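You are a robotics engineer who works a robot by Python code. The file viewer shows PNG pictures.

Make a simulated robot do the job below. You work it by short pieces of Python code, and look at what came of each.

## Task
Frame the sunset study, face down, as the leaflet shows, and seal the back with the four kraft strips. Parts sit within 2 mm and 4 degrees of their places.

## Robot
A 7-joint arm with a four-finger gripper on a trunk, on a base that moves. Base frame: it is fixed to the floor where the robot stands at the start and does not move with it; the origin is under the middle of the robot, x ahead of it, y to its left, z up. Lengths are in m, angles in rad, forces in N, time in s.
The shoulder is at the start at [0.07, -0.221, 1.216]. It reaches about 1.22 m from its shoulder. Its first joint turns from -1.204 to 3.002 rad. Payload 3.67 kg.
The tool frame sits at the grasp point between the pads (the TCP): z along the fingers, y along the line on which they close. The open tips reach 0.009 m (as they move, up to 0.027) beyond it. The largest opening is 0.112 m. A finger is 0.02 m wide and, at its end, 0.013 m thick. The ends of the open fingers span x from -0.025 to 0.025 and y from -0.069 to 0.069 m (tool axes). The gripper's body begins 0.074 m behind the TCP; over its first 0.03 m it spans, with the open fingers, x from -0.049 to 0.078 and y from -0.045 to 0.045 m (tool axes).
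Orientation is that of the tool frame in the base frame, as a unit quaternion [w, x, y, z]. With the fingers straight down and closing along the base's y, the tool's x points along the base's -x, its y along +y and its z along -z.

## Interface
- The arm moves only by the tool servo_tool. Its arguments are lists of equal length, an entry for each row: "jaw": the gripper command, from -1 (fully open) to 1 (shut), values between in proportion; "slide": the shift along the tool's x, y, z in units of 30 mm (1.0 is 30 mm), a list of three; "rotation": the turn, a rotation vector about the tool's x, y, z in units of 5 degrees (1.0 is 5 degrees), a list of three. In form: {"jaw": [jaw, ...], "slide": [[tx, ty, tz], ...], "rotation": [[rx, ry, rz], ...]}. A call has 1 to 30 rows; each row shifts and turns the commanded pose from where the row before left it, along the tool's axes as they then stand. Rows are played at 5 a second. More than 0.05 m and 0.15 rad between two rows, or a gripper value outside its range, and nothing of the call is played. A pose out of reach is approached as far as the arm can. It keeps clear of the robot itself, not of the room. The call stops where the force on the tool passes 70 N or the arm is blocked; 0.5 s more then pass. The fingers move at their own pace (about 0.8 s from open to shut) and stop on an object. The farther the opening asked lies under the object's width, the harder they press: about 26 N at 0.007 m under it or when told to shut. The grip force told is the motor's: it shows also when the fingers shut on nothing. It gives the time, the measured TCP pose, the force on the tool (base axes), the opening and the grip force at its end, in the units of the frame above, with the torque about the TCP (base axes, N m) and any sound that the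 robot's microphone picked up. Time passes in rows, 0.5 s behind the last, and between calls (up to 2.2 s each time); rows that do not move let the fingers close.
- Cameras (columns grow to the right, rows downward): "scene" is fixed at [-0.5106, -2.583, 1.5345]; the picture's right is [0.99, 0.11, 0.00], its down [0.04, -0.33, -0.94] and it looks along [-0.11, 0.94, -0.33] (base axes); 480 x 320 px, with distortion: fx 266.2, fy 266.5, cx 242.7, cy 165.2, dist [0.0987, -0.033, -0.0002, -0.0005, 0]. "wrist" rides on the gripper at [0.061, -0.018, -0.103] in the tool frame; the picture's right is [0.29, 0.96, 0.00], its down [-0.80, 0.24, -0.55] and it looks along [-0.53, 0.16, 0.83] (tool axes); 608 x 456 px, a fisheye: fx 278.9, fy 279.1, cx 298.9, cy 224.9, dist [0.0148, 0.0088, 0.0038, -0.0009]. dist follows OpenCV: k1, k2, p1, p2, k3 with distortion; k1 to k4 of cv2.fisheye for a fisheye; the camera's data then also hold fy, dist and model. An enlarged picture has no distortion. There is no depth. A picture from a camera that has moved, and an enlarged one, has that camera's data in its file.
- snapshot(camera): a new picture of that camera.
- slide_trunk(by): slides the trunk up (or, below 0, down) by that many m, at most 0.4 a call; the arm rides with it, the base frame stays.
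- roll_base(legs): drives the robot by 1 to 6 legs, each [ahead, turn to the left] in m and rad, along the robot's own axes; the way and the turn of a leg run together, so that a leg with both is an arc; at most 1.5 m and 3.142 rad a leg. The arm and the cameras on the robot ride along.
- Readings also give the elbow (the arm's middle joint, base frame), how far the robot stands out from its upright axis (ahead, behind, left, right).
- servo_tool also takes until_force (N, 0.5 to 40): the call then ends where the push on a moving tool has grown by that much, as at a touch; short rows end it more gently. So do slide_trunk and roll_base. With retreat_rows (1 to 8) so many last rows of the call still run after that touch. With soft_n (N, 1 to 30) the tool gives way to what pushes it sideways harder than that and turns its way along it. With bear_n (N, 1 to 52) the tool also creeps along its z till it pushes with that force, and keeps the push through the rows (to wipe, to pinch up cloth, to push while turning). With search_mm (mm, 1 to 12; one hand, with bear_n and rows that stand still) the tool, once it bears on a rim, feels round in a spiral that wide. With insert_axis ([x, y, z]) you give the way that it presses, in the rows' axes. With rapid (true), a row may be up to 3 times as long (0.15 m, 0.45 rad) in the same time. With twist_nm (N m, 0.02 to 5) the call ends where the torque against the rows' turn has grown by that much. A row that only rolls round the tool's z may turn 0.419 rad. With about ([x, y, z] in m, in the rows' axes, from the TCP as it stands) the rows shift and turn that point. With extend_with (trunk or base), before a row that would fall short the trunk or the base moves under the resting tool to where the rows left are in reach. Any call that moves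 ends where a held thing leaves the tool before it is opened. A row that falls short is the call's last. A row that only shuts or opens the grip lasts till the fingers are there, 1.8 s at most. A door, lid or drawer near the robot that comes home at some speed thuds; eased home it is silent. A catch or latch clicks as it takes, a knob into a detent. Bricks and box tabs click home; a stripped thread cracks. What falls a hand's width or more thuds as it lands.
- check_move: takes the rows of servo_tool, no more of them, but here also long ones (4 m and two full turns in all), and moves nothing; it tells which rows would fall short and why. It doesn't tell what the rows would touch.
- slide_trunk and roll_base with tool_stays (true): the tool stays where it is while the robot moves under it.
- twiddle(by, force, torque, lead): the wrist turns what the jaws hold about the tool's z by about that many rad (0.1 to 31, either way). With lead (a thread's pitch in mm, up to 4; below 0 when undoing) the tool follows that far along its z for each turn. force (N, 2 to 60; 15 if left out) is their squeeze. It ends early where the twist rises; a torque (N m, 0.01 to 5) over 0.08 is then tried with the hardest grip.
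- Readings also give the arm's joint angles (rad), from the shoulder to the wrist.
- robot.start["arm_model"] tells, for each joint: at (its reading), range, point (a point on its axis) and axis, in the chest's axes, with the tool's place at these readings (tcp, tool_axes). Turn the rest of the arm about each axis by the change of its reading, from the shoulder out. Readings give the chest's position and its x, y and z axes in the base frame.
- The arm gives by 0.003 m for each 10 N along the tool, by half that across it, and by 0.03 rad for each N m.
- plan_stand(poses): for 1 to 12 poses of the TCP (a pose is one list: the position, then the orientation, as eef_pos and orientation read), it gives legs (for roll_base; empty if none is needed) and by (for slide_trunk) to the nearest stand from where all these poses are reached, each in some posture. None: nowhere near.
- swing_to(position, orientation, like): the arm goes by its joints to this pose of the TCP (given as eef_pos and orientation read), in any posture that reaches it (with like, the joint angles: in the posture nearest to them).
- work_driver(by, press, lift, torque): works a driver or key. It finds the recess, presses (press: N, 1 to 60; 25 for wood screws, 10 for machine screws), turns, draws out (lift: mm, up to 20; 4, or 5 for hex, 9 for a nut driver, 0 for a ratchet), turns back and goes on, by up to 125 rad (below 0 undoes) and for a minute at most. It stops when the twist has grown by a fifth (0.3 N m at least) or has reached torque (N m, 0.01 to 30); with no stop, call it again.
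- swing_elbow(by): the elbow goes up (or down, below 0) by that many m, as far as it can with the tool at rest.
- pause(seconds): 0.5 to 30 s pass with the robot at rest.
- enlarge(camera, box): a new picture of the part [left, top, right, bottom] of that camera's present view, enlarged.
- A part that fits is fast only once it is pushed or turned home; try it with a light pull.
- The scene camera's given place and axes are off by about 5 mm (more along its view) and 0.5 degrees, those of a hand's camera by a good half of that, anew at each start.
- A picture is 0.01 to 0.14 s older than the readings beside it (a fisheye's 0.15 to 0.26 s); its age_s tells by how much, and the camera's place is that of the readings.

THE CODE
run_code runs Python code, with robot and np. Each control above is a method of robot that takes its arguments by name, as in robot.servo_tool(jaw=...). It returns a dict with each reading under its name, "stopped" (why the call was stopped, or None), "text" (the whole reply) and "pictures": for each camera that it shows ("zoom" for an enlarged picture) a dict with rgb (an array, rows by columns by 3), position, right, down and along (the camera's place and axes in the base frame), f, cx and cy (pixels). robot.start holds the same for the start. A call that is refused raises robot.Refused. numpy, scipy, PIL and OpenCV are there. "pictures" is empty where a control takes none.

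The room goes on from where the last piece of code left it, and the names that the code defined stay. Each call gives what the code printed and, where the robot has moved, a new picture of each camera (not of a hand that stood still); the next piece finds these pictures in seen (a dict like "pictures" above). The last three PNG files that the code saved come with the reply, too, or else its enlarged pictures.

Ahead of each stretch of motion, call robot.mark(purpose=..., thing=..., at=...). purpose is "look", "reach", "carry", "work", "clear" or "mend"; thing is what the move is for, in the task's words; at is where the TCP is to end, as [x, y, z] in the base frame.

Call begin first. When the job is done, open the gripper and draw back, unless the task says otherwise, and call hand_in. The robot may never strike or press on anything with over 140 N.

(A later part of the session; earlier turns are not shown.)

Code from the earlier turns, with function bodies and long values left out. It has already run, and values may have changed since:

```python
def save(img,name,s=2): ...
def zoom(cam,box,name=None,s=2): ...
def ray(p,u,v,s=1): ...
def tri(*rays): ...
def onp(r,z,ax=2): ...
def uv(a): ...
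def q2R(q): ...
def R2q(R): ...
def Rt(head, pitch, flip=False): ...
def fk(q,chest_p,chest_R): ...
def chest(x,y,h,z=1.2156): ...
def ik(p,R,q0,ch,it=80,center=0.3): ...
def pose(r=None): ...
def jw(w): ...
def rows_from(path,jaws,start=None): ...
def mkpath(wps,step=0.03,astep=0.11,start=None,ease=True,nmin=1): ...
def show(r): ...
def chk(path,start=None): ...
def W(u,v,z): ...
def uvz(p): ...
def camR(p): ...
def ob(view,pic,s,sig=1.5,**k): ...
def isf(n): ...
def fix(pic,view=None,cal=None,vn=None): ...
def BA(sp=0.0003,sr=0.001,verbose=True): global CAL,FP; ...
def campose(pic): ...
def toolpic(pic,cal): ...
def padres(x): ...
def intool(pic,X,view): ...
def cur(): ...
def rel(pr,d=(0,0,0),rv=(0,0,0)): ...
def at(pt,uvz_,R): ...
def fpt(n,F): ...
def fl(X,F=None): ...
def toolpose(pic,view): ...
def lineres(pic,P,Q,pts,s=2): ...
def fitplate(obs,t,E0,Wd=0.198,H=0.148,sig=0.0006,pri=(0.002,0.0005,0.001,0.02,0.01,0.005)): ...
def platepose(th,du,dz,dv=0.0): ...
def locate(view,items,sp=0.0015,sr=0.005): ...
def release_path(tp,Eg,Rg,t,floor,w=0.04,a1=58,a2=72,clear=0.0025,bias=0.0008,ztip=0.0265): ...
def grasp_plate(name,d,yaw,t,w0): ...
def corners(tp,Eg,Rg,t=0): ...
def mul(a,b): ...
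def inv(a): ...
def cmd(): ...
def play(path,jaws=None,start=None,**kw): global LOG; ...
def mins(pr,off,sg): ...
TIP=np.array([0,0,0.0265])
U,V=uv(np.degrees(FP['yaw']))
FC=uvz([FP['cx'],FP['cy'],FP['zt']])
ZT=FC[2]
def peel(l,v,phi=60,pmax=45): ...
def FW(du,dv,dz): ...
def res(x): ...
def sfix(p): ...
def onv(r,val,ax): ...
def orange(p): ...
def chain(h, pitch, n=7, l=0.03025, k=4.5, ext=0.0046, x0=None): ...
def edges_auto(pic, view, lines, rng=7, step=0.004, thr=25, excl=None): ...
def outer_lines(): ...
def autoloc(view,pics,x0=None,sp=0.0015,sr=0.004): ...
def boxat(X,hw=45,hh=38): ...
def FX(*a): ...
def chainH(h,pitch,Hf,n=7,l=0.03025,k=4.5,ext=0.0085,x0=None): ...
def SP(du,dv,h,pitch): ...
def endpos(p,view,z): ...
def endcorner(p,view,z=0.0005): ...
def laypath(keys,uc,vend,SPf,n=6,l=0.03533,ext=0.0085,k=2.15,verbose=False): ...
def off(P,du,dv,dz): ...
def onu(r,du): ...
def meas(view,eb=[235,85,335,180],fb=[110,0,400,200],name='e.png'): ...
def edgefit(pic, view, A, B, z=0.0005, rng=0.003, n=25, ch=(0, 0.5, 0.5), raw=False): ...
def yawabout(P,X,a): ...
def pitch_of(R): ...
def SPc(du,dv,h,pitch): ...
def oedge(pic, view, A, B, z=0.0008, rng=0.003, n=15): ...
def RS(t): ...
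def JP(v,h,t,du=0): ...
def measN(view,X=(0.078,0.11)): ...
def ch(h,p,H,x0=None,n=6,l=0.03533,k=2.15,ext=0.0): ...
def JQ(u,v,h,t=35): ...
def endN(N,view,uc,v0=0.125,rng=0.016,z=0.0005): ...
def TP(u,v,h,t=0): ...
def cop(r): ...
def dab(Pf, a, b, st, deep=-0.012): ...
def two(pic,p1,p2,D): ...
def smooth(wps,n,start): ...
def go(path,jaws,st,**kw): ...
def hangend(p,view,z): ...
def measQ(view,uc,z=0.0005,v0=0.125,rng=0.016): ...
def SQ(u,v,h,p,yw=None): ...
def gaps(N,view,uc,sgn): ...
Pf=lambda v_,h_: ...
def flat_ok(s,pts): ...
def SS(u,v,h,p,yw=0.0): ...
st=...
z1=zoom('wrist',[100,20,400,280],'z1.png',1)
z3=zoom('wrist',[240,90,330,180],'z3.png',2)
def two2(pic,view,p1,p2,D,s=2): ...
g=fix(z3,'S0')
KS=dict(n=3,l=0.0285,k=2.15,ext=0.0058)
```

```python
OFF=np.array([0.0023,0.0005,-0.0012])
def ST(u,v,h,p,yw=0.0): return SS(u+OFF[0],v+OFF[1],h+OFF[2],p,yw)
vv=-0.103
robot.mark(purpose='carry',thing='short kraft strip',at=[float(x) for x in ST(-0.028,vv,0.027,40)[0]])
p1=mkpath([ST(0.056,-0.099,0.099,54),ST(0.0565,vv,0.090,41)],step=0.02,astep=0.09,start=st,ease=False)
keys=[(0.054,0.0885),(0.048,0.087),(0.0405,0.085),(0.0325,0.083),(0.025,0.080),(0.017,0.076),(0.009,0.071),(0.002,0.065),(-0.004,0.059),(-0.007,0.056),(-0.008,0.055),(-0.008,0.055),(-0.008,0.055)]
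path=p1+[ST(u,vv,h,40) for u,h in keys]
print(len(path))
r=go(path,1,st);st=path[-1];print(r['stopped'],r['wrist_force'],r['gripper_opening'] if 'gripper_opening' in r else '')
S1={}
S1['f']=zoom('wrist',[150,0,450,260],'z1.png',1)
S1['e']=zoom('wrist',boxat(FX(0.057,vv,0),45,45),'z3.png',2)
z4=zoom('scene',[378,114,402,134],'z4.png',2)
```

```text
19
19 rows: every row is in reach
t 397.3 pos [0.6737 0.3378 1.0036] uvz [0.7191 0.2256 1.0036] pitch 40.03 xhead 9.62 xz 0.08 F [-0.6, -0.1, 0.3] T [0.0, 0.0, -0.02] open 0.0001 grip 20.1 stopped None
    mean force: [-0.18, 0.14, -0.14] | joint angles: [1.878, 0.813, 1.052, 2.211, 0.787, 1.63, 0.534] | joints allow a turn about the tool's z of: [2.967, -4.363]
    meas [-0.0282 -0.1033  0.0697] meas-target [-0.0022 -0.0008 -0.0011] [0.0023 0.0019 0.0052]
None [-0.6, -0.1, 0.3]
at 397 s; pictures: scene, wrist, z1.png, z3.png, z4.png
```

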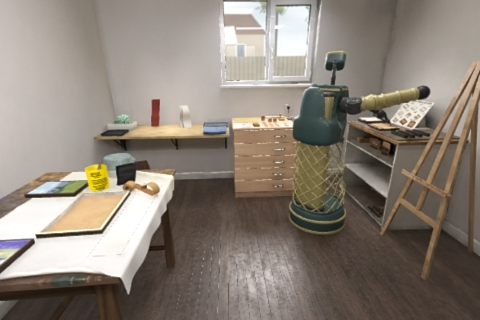

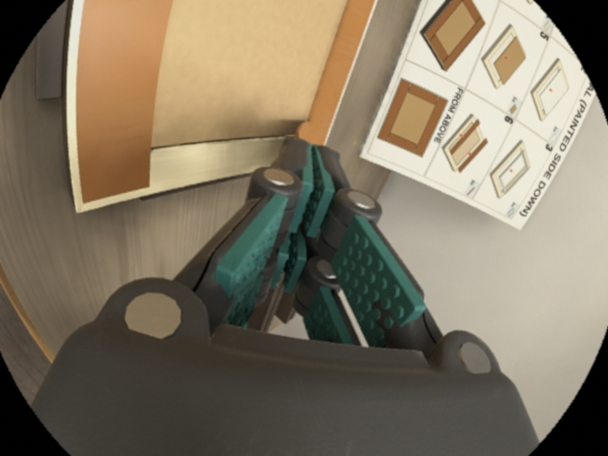

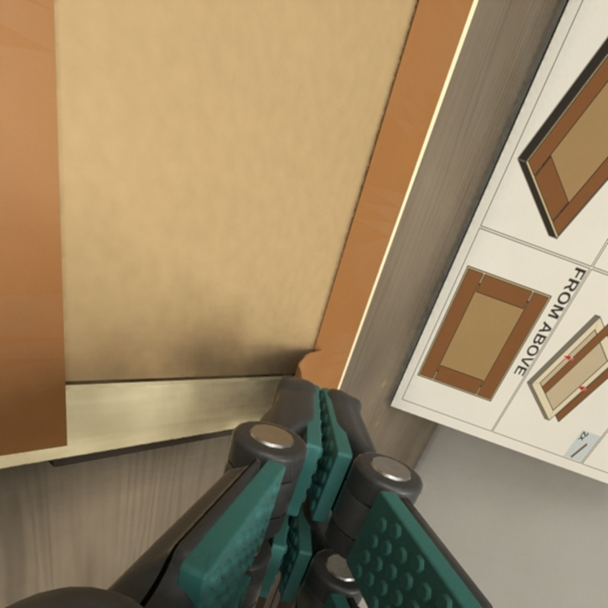

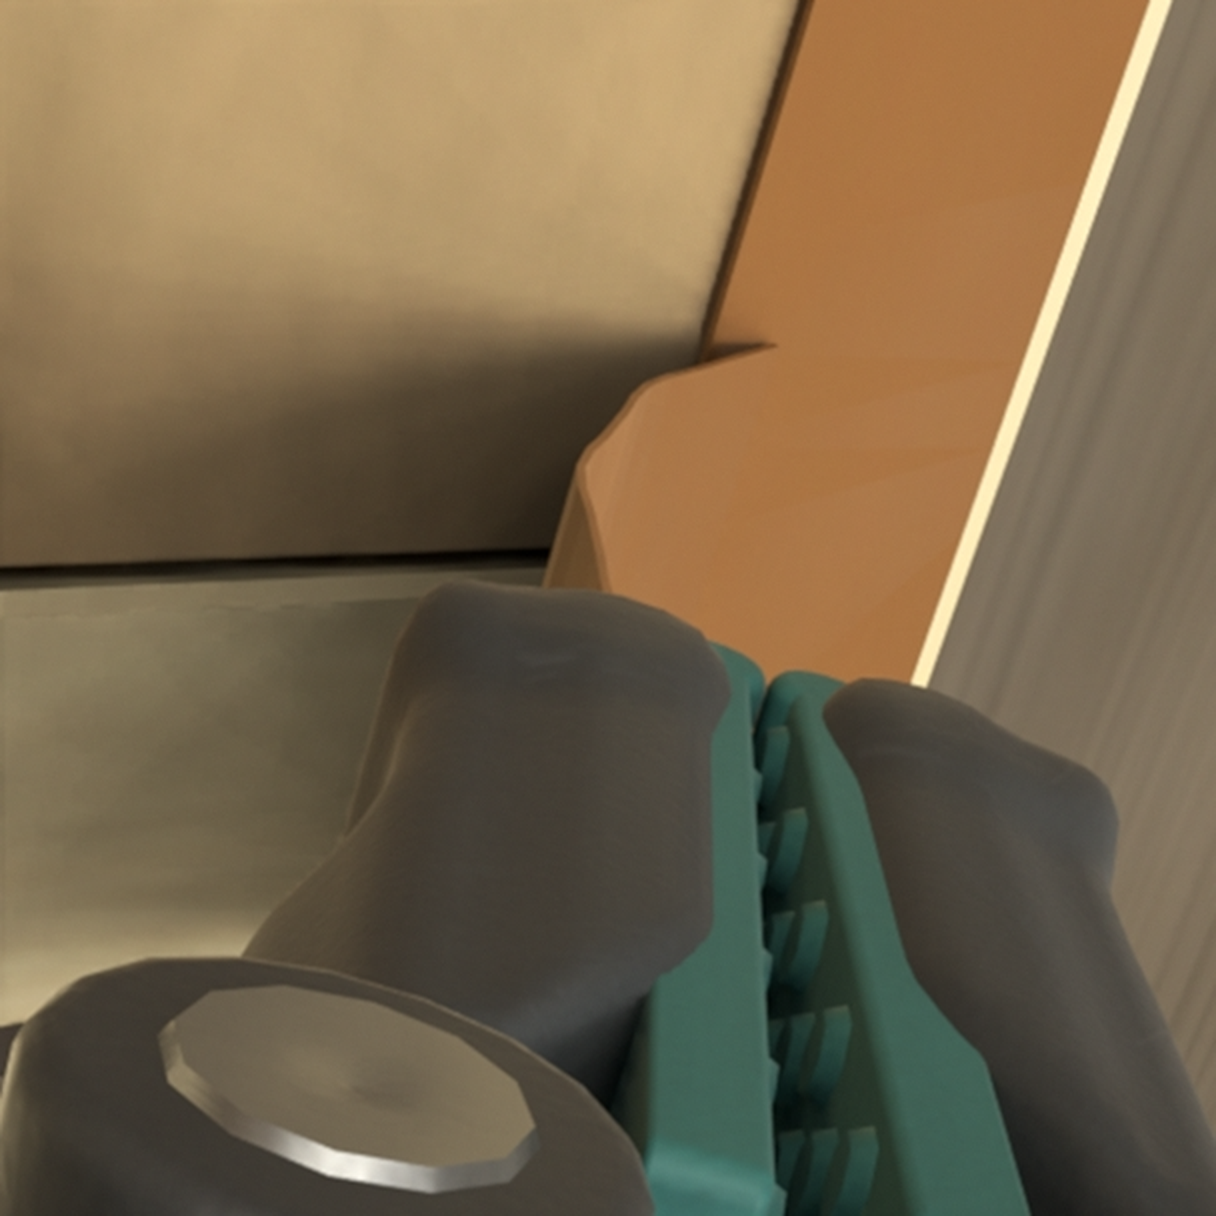

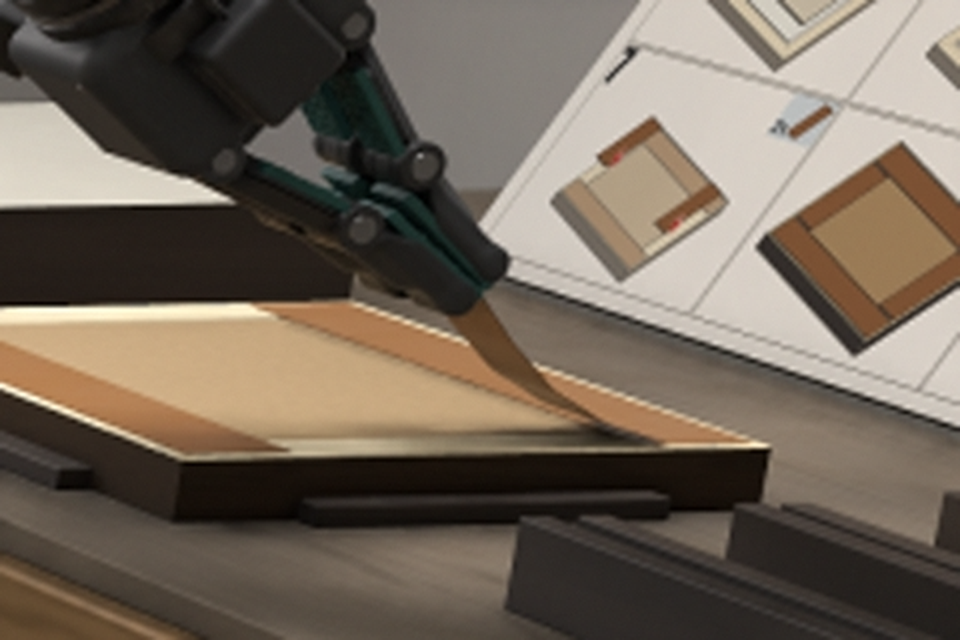

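```python
tp=autoloc('S1',[S1['f']],sp=0.003,sr=0.006)
g=fix(S1['e'],'S1')
for z in [0.0008,0.0012,0.0016]:print('end',z,fl(onp(ray(g,778,345,2),ZT+z)))
print('long edge top',fl(onp(ray(g,712,343,2),ZT+0.0008)),fl(onp(ray(g,814,0,2),ZT+0.0008)),'bottom',fl(onp(ray(g,702,343,2),ZT)))
print('long outer',fl(onp(ray(g,912,680,2),ZT+0.0008)),fl(onp(ray(g,1149,0,2),ZT+0.0008)))
print('seam',fl(onp(ray(g,0,568,2),ZT)),fl(onp(ray(g,545,549,2),ZT)))
for p in [(642,386),(582,462)]:
    print('hinge',fl(onv(ray(g,*p,2),FC[1]-0.085,V)))
```

```text
autoloc [('o_fl__o_fh', 43, 43, 0.01), ('o_nl__o_fl', 25, 24, -0.02)]
 true-meas [ 0.0001 -0.0007  0.0008] [-0.0011 -0.0024 -0.003 ] tip [-0.0078 -0.1039  0.0535] x axis [-0.0022  1.      0.0012]
end 0.0008 [ 0.0658 -0.0855  0.0008]
end 0.0012 [ 0.0652 -0.0854  0.0012]
end 0.0016 [ 0.0646 -0.0853  0.0016]
long edge top [ 0.059  -0.0856  0.0008] [ 0.0588 -0.0664  0.0008] bottom [ 0.0592 -0.0859  0.    ]
long outer [ 0.095  -0.1084  0.0008] [ 0.0946 -0.0631  0.0008]
seam [ 0.0063 -0.0982  0.    ] [ 0.0498 -0.0982  0.    ]
hinge [ 0.041  -0.085   0.0097]
hinge [ 0.0233 -0.085   0.0201]
at 397 s; pictures: none, as the robot has not moved
```

```python
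vv=-0.1027
path=[ST(u,vv,0.055,40) for u in [-0.0105,-0.0135,-0.0155,-0.0164,-0.0164,-0.0164]]
r=go(path,1,st);st=path[-1]
S2={}
S2['f']=zoom('wrist',[60,0,400,280],'z1.png',2)
S2['e']=zoom('wrist',boxat(FX(0.057,vv,0),45,45),'z3.png',2)
tp=autoloc('S2',[S2['f']],sp=0.003,sr=0.006)
```

```text
6 rows: every row is in reach
t 398.6 pos [0.6662 0.3368 1.0048] uvz [0.7115 0.2258 1.0048] pitch 40.03 xhead 9.62 xz 0.08 F [-0.6, 0.5, 0.0] T [-0.02, 0.0, 0.02] open 0.0001 grip 20.8 stopped None
    mean force: [-0.05, 0.1, 0.25] | joint angles: [1.88, 0.81, 1.054, 2.225, 0.791, 1.642, 0.546] | joints allow a turn about the tool's z of: [2.967, -4.363]
    meas [-0.0365 -0.1031  0.0706] meas-target [-0.0021 -0.0009 -0.0002] [ 0.0028 -0.0003  0.0057]
autoloc [('o_fl__o_fh', 42, 42, 0.02), ('o_nl__o_fl', 28, 26, 0.01)]
 true-meas [-0.0005 -0.0011 -0.0001] [ 0.0004 -0.0013 -0.0037] tip [-0.0167 -0.104   0.0535] x axis [-0.002   1.      0.0032]
at 399 s; pictures: scene, wrist, z1.png, z3.png
```

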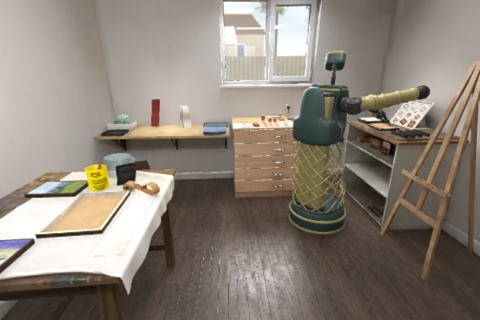

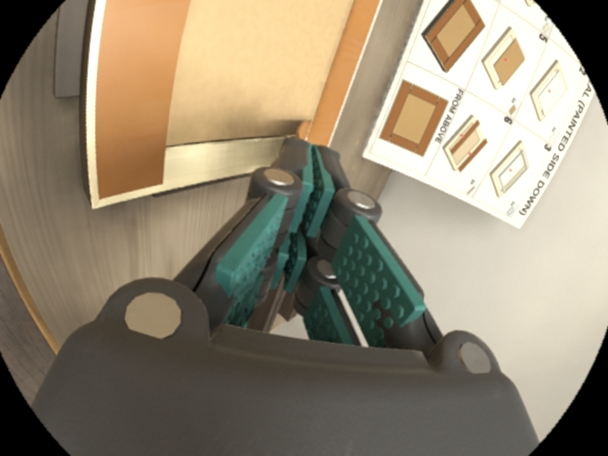

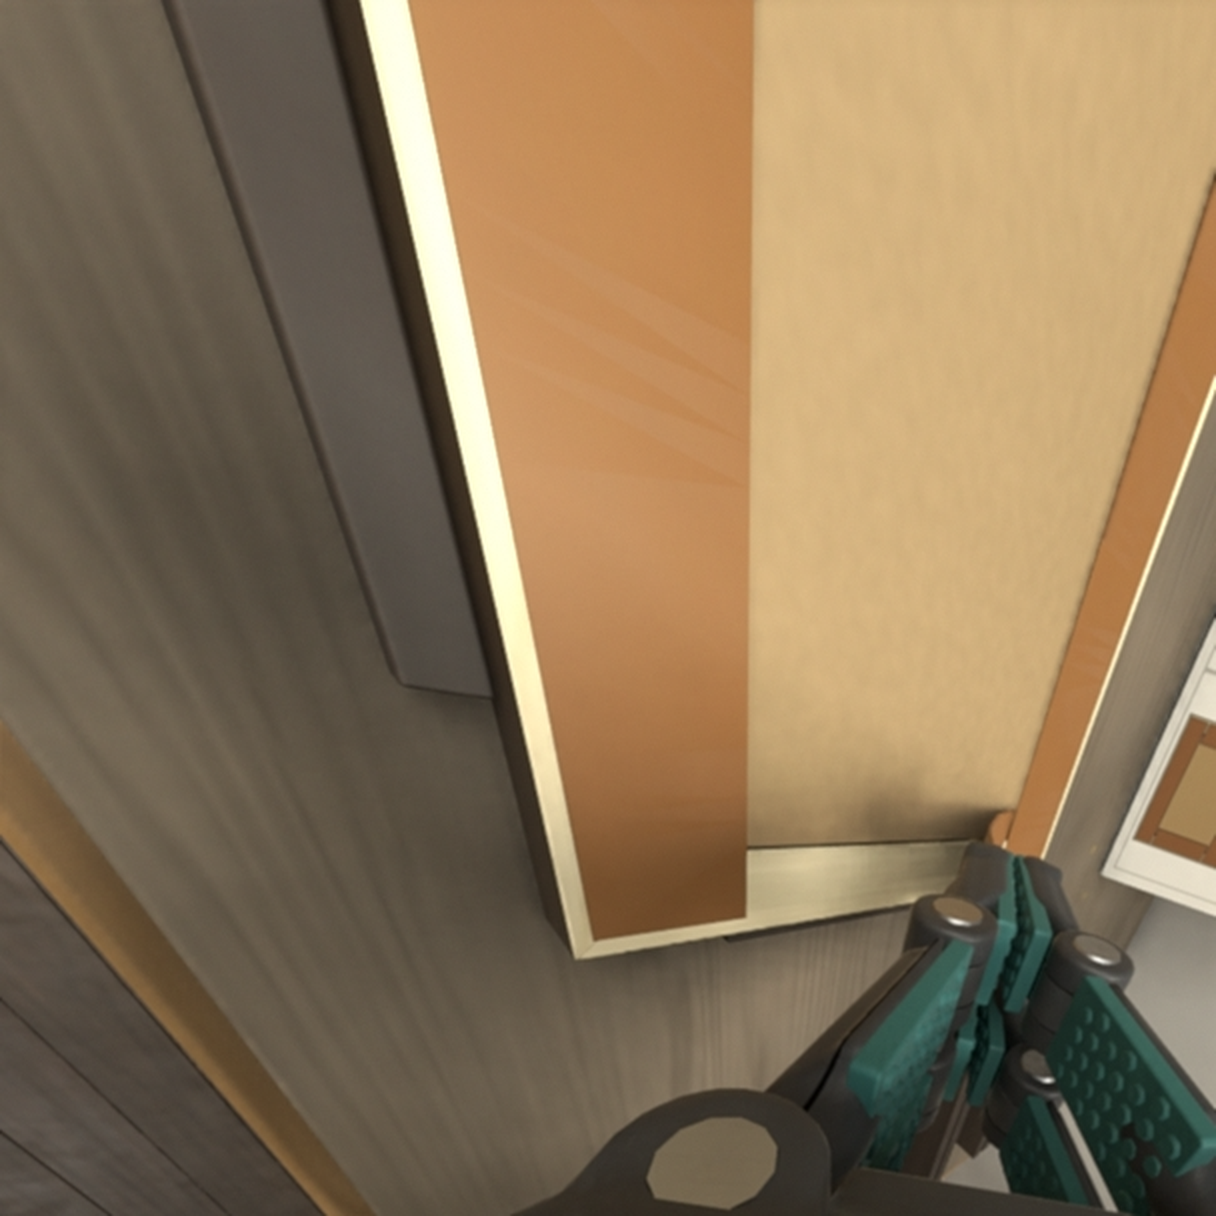

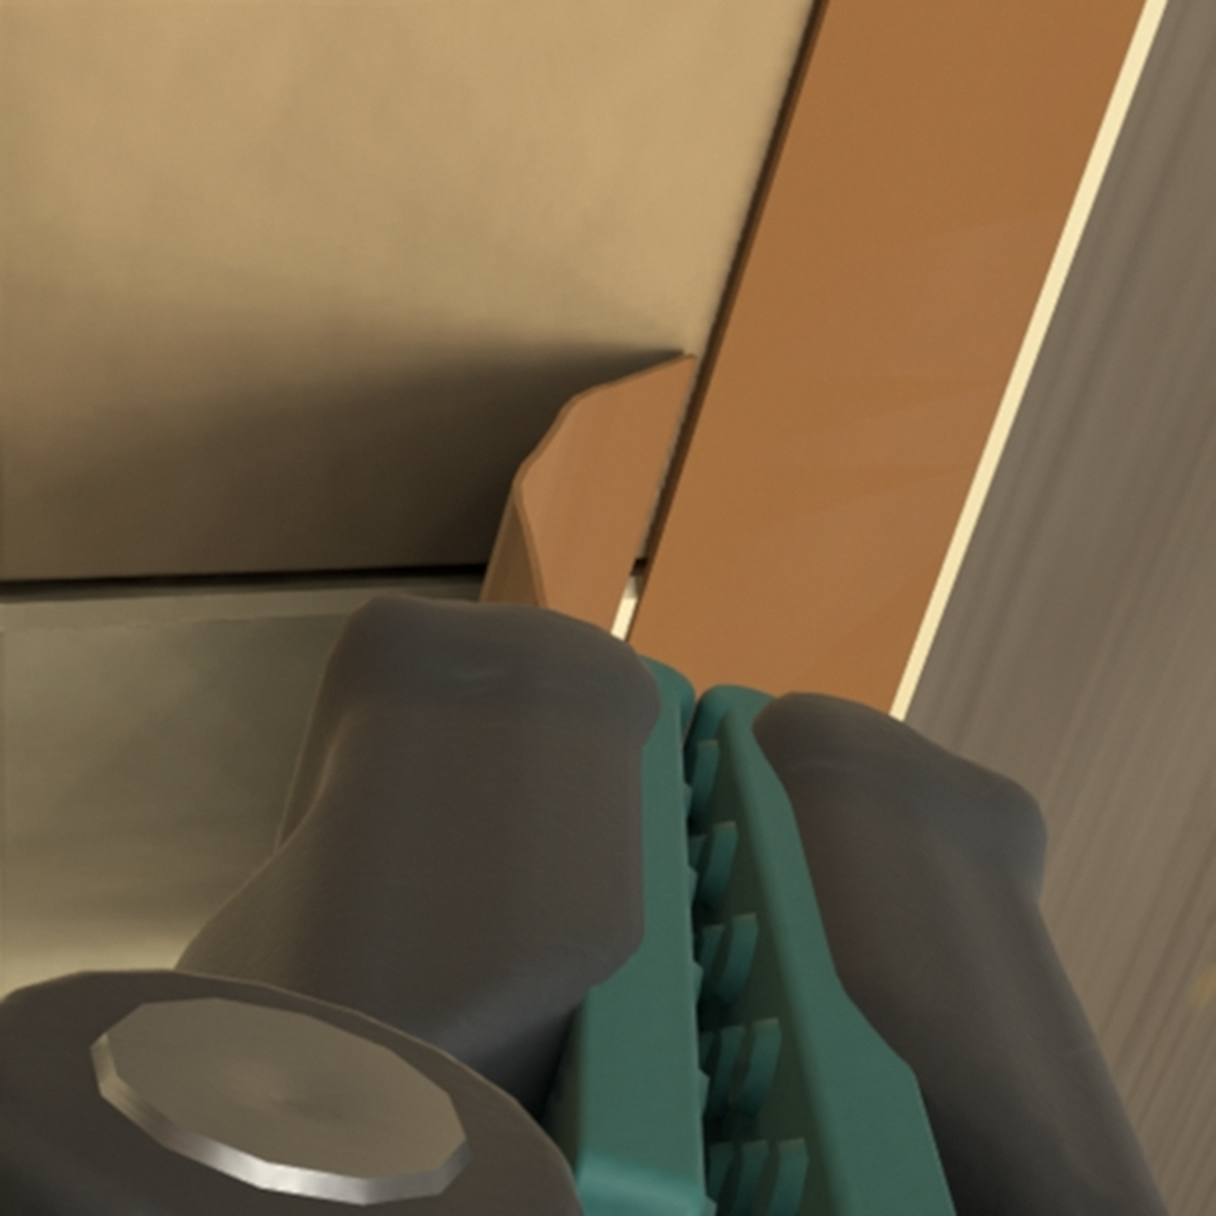

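```python
g=fix(S2['e'],'S2')
for z in [0.0008]:print('end',z,fl(onp(ray(g,695,355,2),ZT+z)),fl(onp(ray(g,612,632,2),ZT+z)))
print('long edge top',fl(onp(ray(g,716,355,2),ZT+0.0008)),fl(onp(ray(g,633,632,2),ZT+0.0008)),fl(onp(ray(g,828,0,2),ZT+0.0008)),'bottom',fl(onp(ray(g,626,632,2),ZT)))
print('long outer',fl(onp(ray(g,889,712,2),ZT+0.0008)),'frame edge',fl(onp(ray(g,905,716,2),ZT-0.0007)))
g=fix(S2['f'],'S2')
print('near strip',[fl(onp(ray(g,*p,2),ZT+0.0008)) for p in [(746,917),(592,941),(753,0),(409,0)]],'frame corner',fl(onp(ray(g,576,959,2),ZT-0.001)),fl(onp(ray(g,359,0,2),ZT-0.001)))
```

```text
end 0.0008 [ 0.0556 -0.0854  0.0008] [ 0.0559 -0.1028  0.0008]
long edge top [ 0.0578 -0.0853  0.0008] [ 0.0583 -0.1029  0.0008] [ 0.0579 -0.0649  0.0008] bottom [ 0.0587 -0.1033  0.    ]
long outer [ 0.0938 -0.1103  0.0008] frame edge [ 0.0991 -0.1116 -0.0007]
near strip [array([-0.062 , -0.1194,  0.0008]), array([-0.0979, -0.1197,  0.0008]), array([-0.0621,  0.0192,  0.0008]), array([-0.0977, -0.0052,  0.0008])] frame corner [-0.1011 -0.125  -0.001 ] [-0.1013 -0.0074 -0.001 ]
at 399 s; pictures: none, as the robot has not moved
```

```python
KS=dict(n=3,l=0.0285,k=2.15,ext=0.007)
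def spn(h,p=40,H=0): return chainH(h,p,H,**KS)[1]
s0=spn(0.0535);print(s0)
keys=[(h,-0.0164-(spn(h-0.0015)-s0)+c) for h,c in [(0.052,0.0003),(0.046,0.0005),(0.039,0.0006),(0.033,0.0006),(0.031,0.0006),(0.031,0.0006),(0.031,0.0006)]]
print(keys)
vv=-0.1025
path=[ST(u,vv,h,40) for h,u in keys]
r=go(path,1,st);st=path[-1];ulast=keys[-1][1]
S3={}
S3['f']=zoom('wrist',[60,0,400,280],'z1.png',1)
S3['e']=zoom('wrist',boxat(FX(0.04,vv,0),45,45),'z3.png',2)
z4=zoom('scene',[378,114,402,134],'z4.png',2)
tp=autoloc('S3',[S3['f']],sp=0.003,sr=0.006)
```

```text
0.07300514453617604
[(0.052, np.float64(-0.01781500535389177)), (0.046, np.float64(-0.020533128742974447)), (0.039, np.float64(-0.023075305103907033)), (0.033, np.float64(-0.02583651473894521)), (0.031, np.float64(-0.026848078507942)), (0.031, np.float64(-0.026848078507942)), (0.031, np.float64(-0.026848078507942))]
7 rows: every row is in reach
t 400.1 pos [0.6544 0.3356 0.98  ] uvz [0.6997 0.2265 0.98  ] pitch 40.03 xhead 9.62 xz 0.08 F [-0.4, 0.6, -0.4] T [0.02, -0.01, 0.04] open 0.0001 grip 20.4 stopped None
    mean force: [-0.23, 0.08, -0.28] | joint angles: [1.847, 0.791, 1.035, 2.232, 0.759, 1.648, 0.592] | joints allow a turn about the tool's z of: [2.967, -4.363]
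    meas [-0.0466 -0.103   0.0479] meas-target [-0.0017 -0.001   0.0011] [0.0034 0.0016 0.0084]
autoloc [('o_nl__o_nh', 29, 29, -0.02), ('o_fl__o_fh', 19, 19, -0.01), ('o_nl__o_fl', 14, 13, 0.02)]
 true-meas [ 0.0008 -0.0016 -0.0026] [-0.0006 -0.0037 -0.0048] tip [-0.0254 -0.1044  0.0283] x axis [-0.0037  1.      0.0028]
at 400 s; pictures: scene, wrist, z1.png, z3.png, z4.png
```

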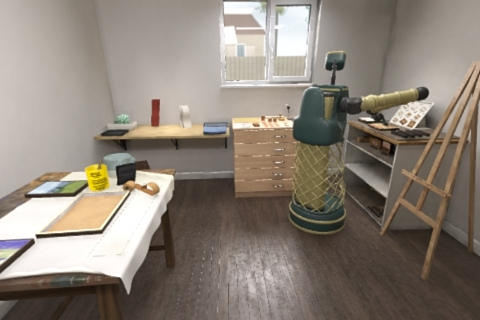

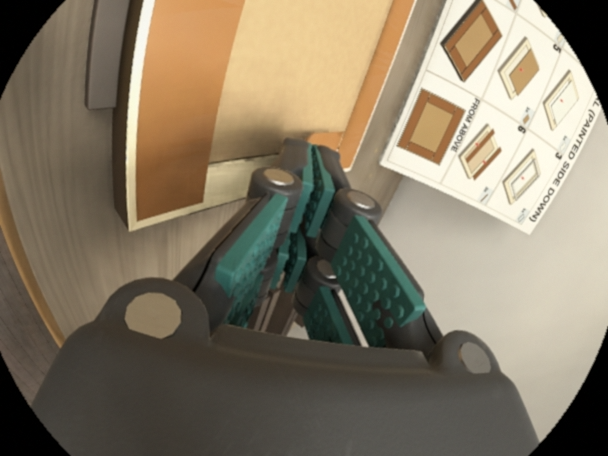

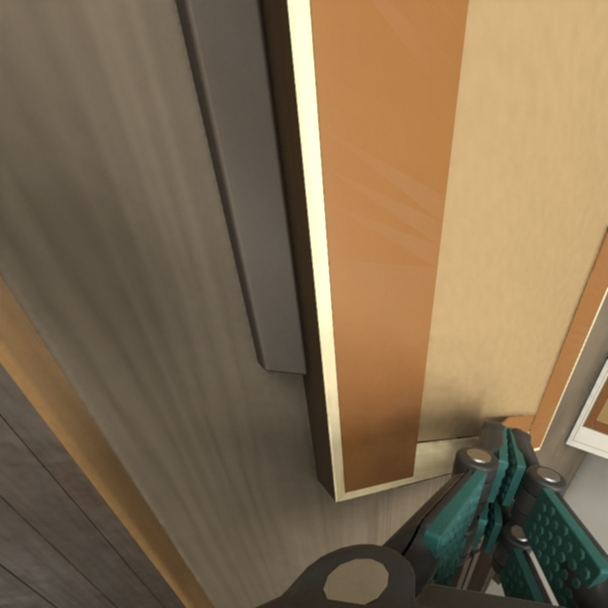

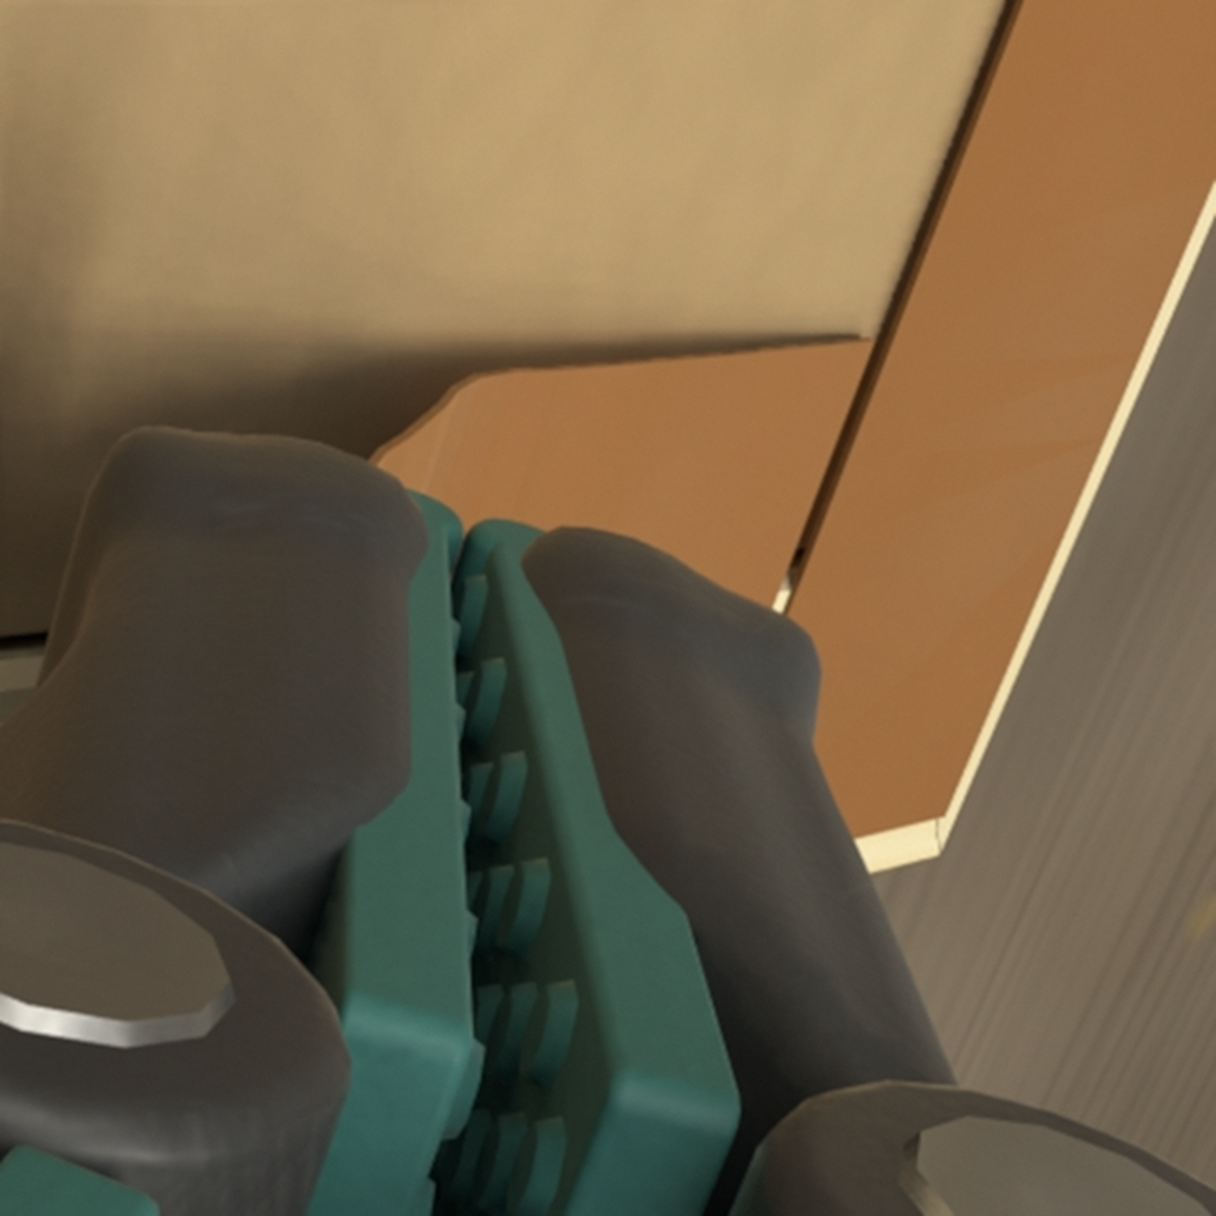

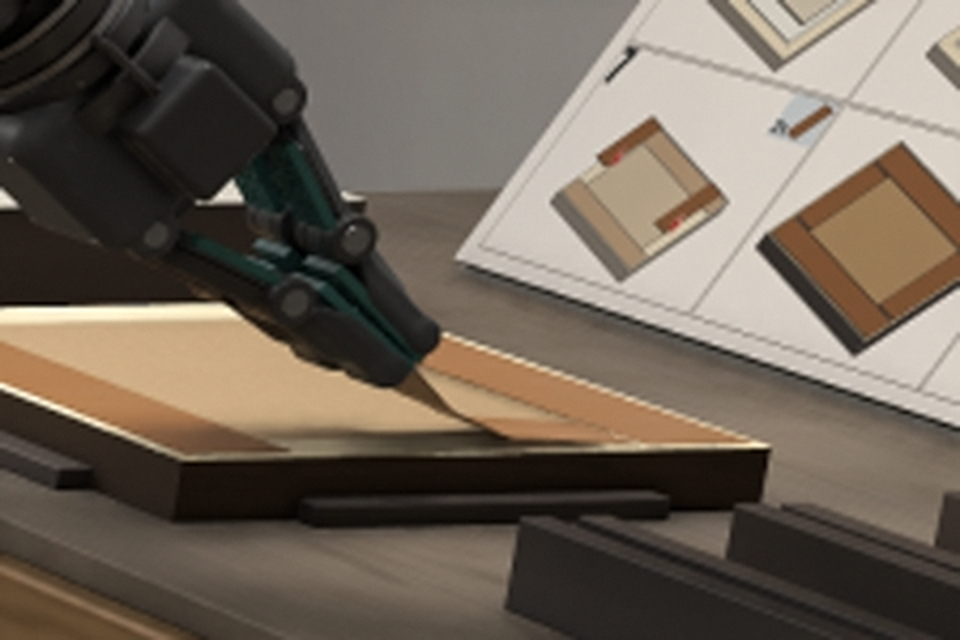

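```python
g=fix(S3['e'],'S3')
P=lambda x,y,z=0.0008: fl(onp(ray(g,x,y,2),ZT+z))
print('end',P(873,339),P(773,607))
print('long edge top',P(892,339),P(790,607),P(1022,0))
print('inner edge',P(700,356),P(490,373),P(468,379))
print('long corner',P(944,815),'frame corner',P(941,854,-0.001),P(872,873,-0.001))
print(fl(onv(ray(g,468,379,2),FC[1]-0.0853,V)),fl(onv(ray(g,700,356,2),FC[1]-0.0853,V)))
save(S3['e']['rgb'][130:330,300:500],'z3.png',6)
```

```text
end [ 0.0552 -0.0851  0.0008] [ 0.0556 -0.1018  0.0008]
long edge top [ 0.0575 -0.0851  0.0008] [ 0.0577 -0.1019  0.0008] [ 0.0574 -0.0659  0.0008]
inner edge [ 0.0364 -0.0859  0.0008] [ 0.0166 -0.0865  0.0008] [ 0.0148 -0.0868  0.0008]
long corner [ 0.0932 -0.1204  0.0008] frame corner [ 0.0999 -0.1253 -0.001 ] [ 0.0894 -0.1254 -0.001 ]
[ 0.0094 -0.0853  0.0042] [ 0.0338 -0.0853  0.0022]
at 400 s; pictures: z3.png
```

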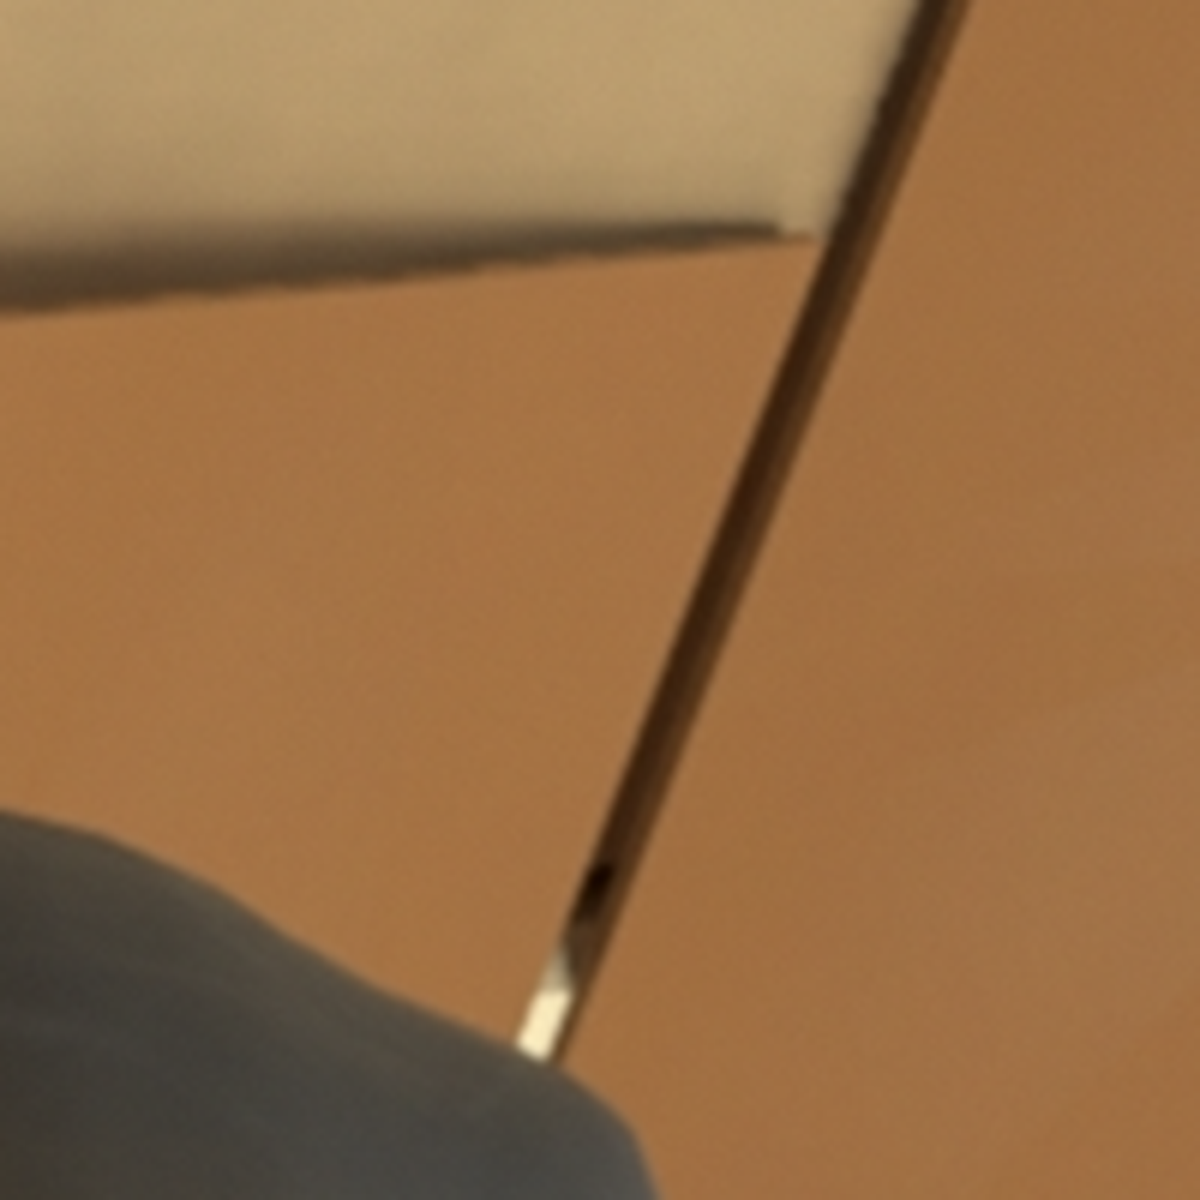

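```python
robot.mark(purpose='clear',thing='short kraft strip',at=[float(x) for x in off(st,-0.042,0,-0.002)[0]])
offs=[(0,0),(1,0.5),(5,2),(13,4),(23,5),(33,5),(40,4),(43,1)]
p1=[off(st,-b/1000,0,-d/1000) for b,d in offs]
p2=mkpath([SS(-0.066,-0.1025,0.036,52),SS(-0.046,-0.1025,0.028,90)],step=0.03,astep=0.12,start=p1[-1])
path=p1+p2+[p2[-1]]*1
jaws=[jw(0.016)]*(len(p1)+3)+[1]*(len(p2)-2)
r=go(path,jaws,st);st=path[-1]
S4={}
S4['f']=zoom('wrist',[150,20,560,330],'z1.png',2)
z4=zoom('scene',[374,114,402,134],'z4.png',2)
tp=autoloc('S4',[S4['f']],sp=0.003,sr=0.006)
```

```text
19 rows: every row is in reach
t 404.3 pos [0.6545 0.3339 0.9877] uvz [0.6995 0.2248 0.9877] pitch 89.89 xhead 9.49 xz -0.07 F [0.1, 0.1, -0.2] T [-0.03, 0.0, 0.05] open 0.0002 grip 21.4 stopped None
    joint angles: [1.794, 0.922, 1.276, 1.943, 1.656, 1.417, 0.059] | joints allow a turn about the tool's z of: [2.967, -2.967]
    meas [-0.0485 -0.1034  0.0554] meas-target [-0.0025 -0.0009  0.0009] [-0.0027  0.      0.0057]
autoloc [('o_nl__o_nh', 42, 42, -0.01), ('o_fl__o_fh', 51, 51, -0.0), ('o_nl__o_fl', 27, 27, -0.13)]
 true-meas [ 0.0004 -0.0002 -0.0015] [-0.0011 -0.0082 -0.0023] tip [-0.0478 -0.1037  0.0274] x axis [-0.0035  1.     -0.0038]
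at 404 s; pictures: scene, wrist, z1.png, z4.png
```

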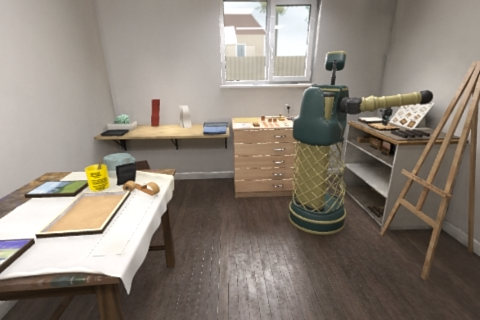

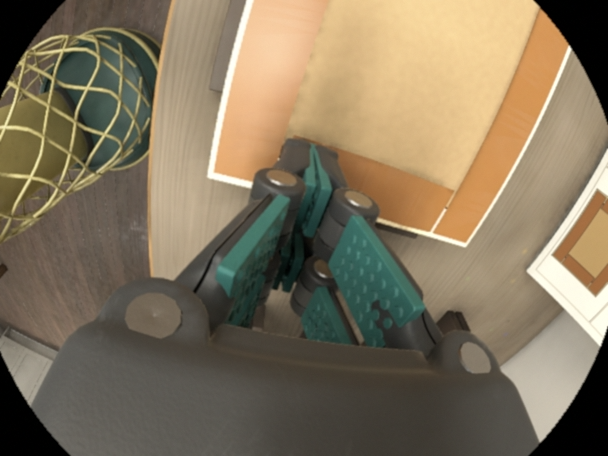

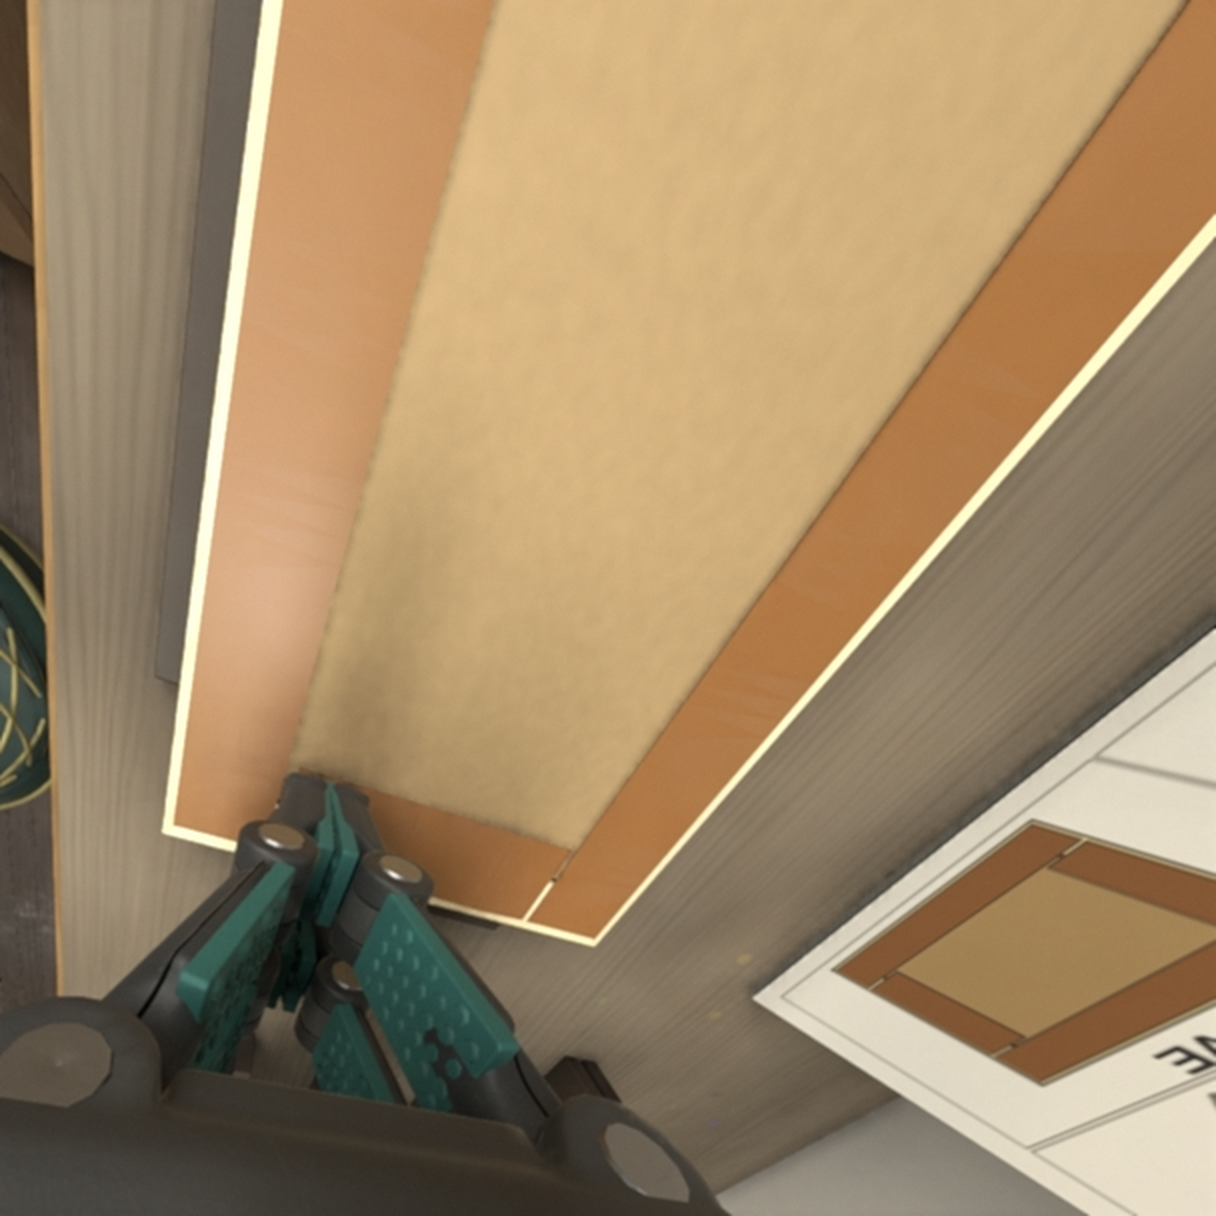

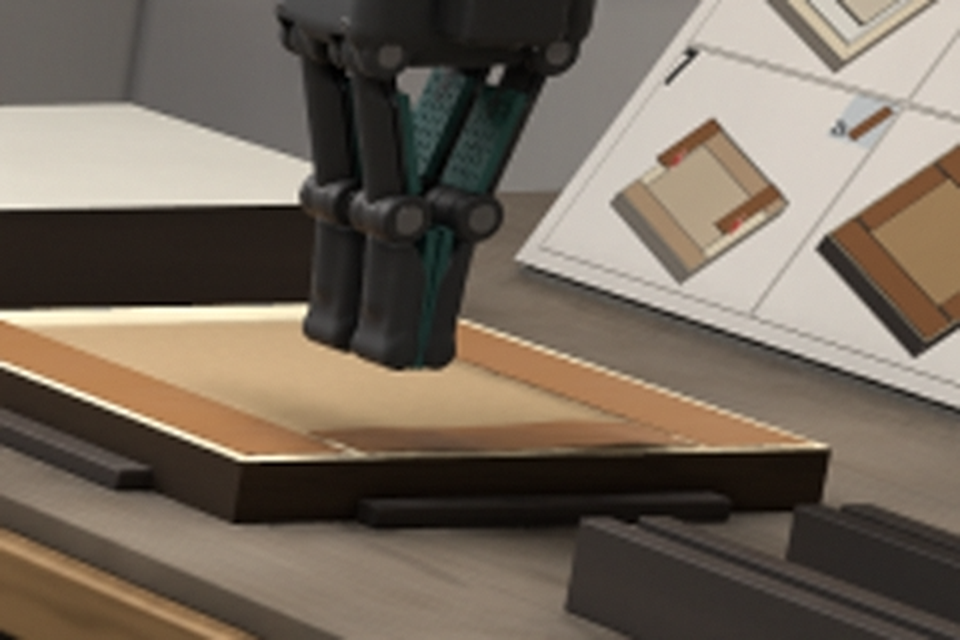

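```python
S4['a']=zoom('wrist',[255,115,345,195],'z1.png',2)
S4['b']=zoom('wrist',[380,165,480,255],'z3.png',2)
for k,A,B in [('b',(0.02,-0.085),(0.054,-0.085)),('b',(0.02,-0.121),(0.054,-0.121)),('b',(0.02,-0.125),(0.09,-0.125)),('f',(-0.03,-0.085),(0.054,-0.085))]:
    print(k,A,B);edgefit(S4[k],'S4',A,B,z=0.0005 if A[1]>-0.124 else 0,rng=0.002)
edgefit(S4['b'],'S4',(0.0565,-0.103),(0.0565,-0.119),rng=0.0015);edgefit(S4['b'],'S4',(0.0605,-0.103),(0.0605,-0.119),rng=0.0015,z=0);edgefit(S4['b'],'S4',(0.1,-0.103),(0.1,-0.119),rng=0.002,z=0);edgefit(S4['b'],'S4',(0.095,-0.103),(0.095,-0.119),rng=0.002)
```

```text
b (0.02, -0.085) (0.054, -0.085)
  edge [ 0.02   -0.0853] [ 0.054  -0.0853] inl 17 / 25 slope -0.0007
b (0.02, -0.121) (0.054, -0.121)
  edge [ 0.02   -0.1216] [ 0.054  -0.1212] inl 11 / 25 slope 0.0107
b (0.02, -0.125) (0.09, -0.125)
  edge [ 0.02   -0.1246] [ 0.09   -0.1245] inl 25 / 25 slope 0.0013
f (-0.03, -0.085) (0.054, -0.085)
  edge [-0.03   -0.0846] [ 0.054  -0.0844] inl 16 / 25 slope 0.0028
  edge [ 0.0579 -0.103 ] [ 0.058 -0.119] inl 25 / 25 slope 0.0007
  edge [ 0.0603 -0.103 ] [ 0.0604 -0.119 ] inl 25 / 25 slope 0.0072
  edge [ 0.0994 -0.103 ] [ 0.0994 -0.119 ] inl 25 / 25 slope 0.0000
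  edge [ 0.0961 -0.103 ] [ 0.0962 -0.119 ] inl 25 / 25 slope 0.0065
at 404 s; pictures: z1.png, z3.png
```

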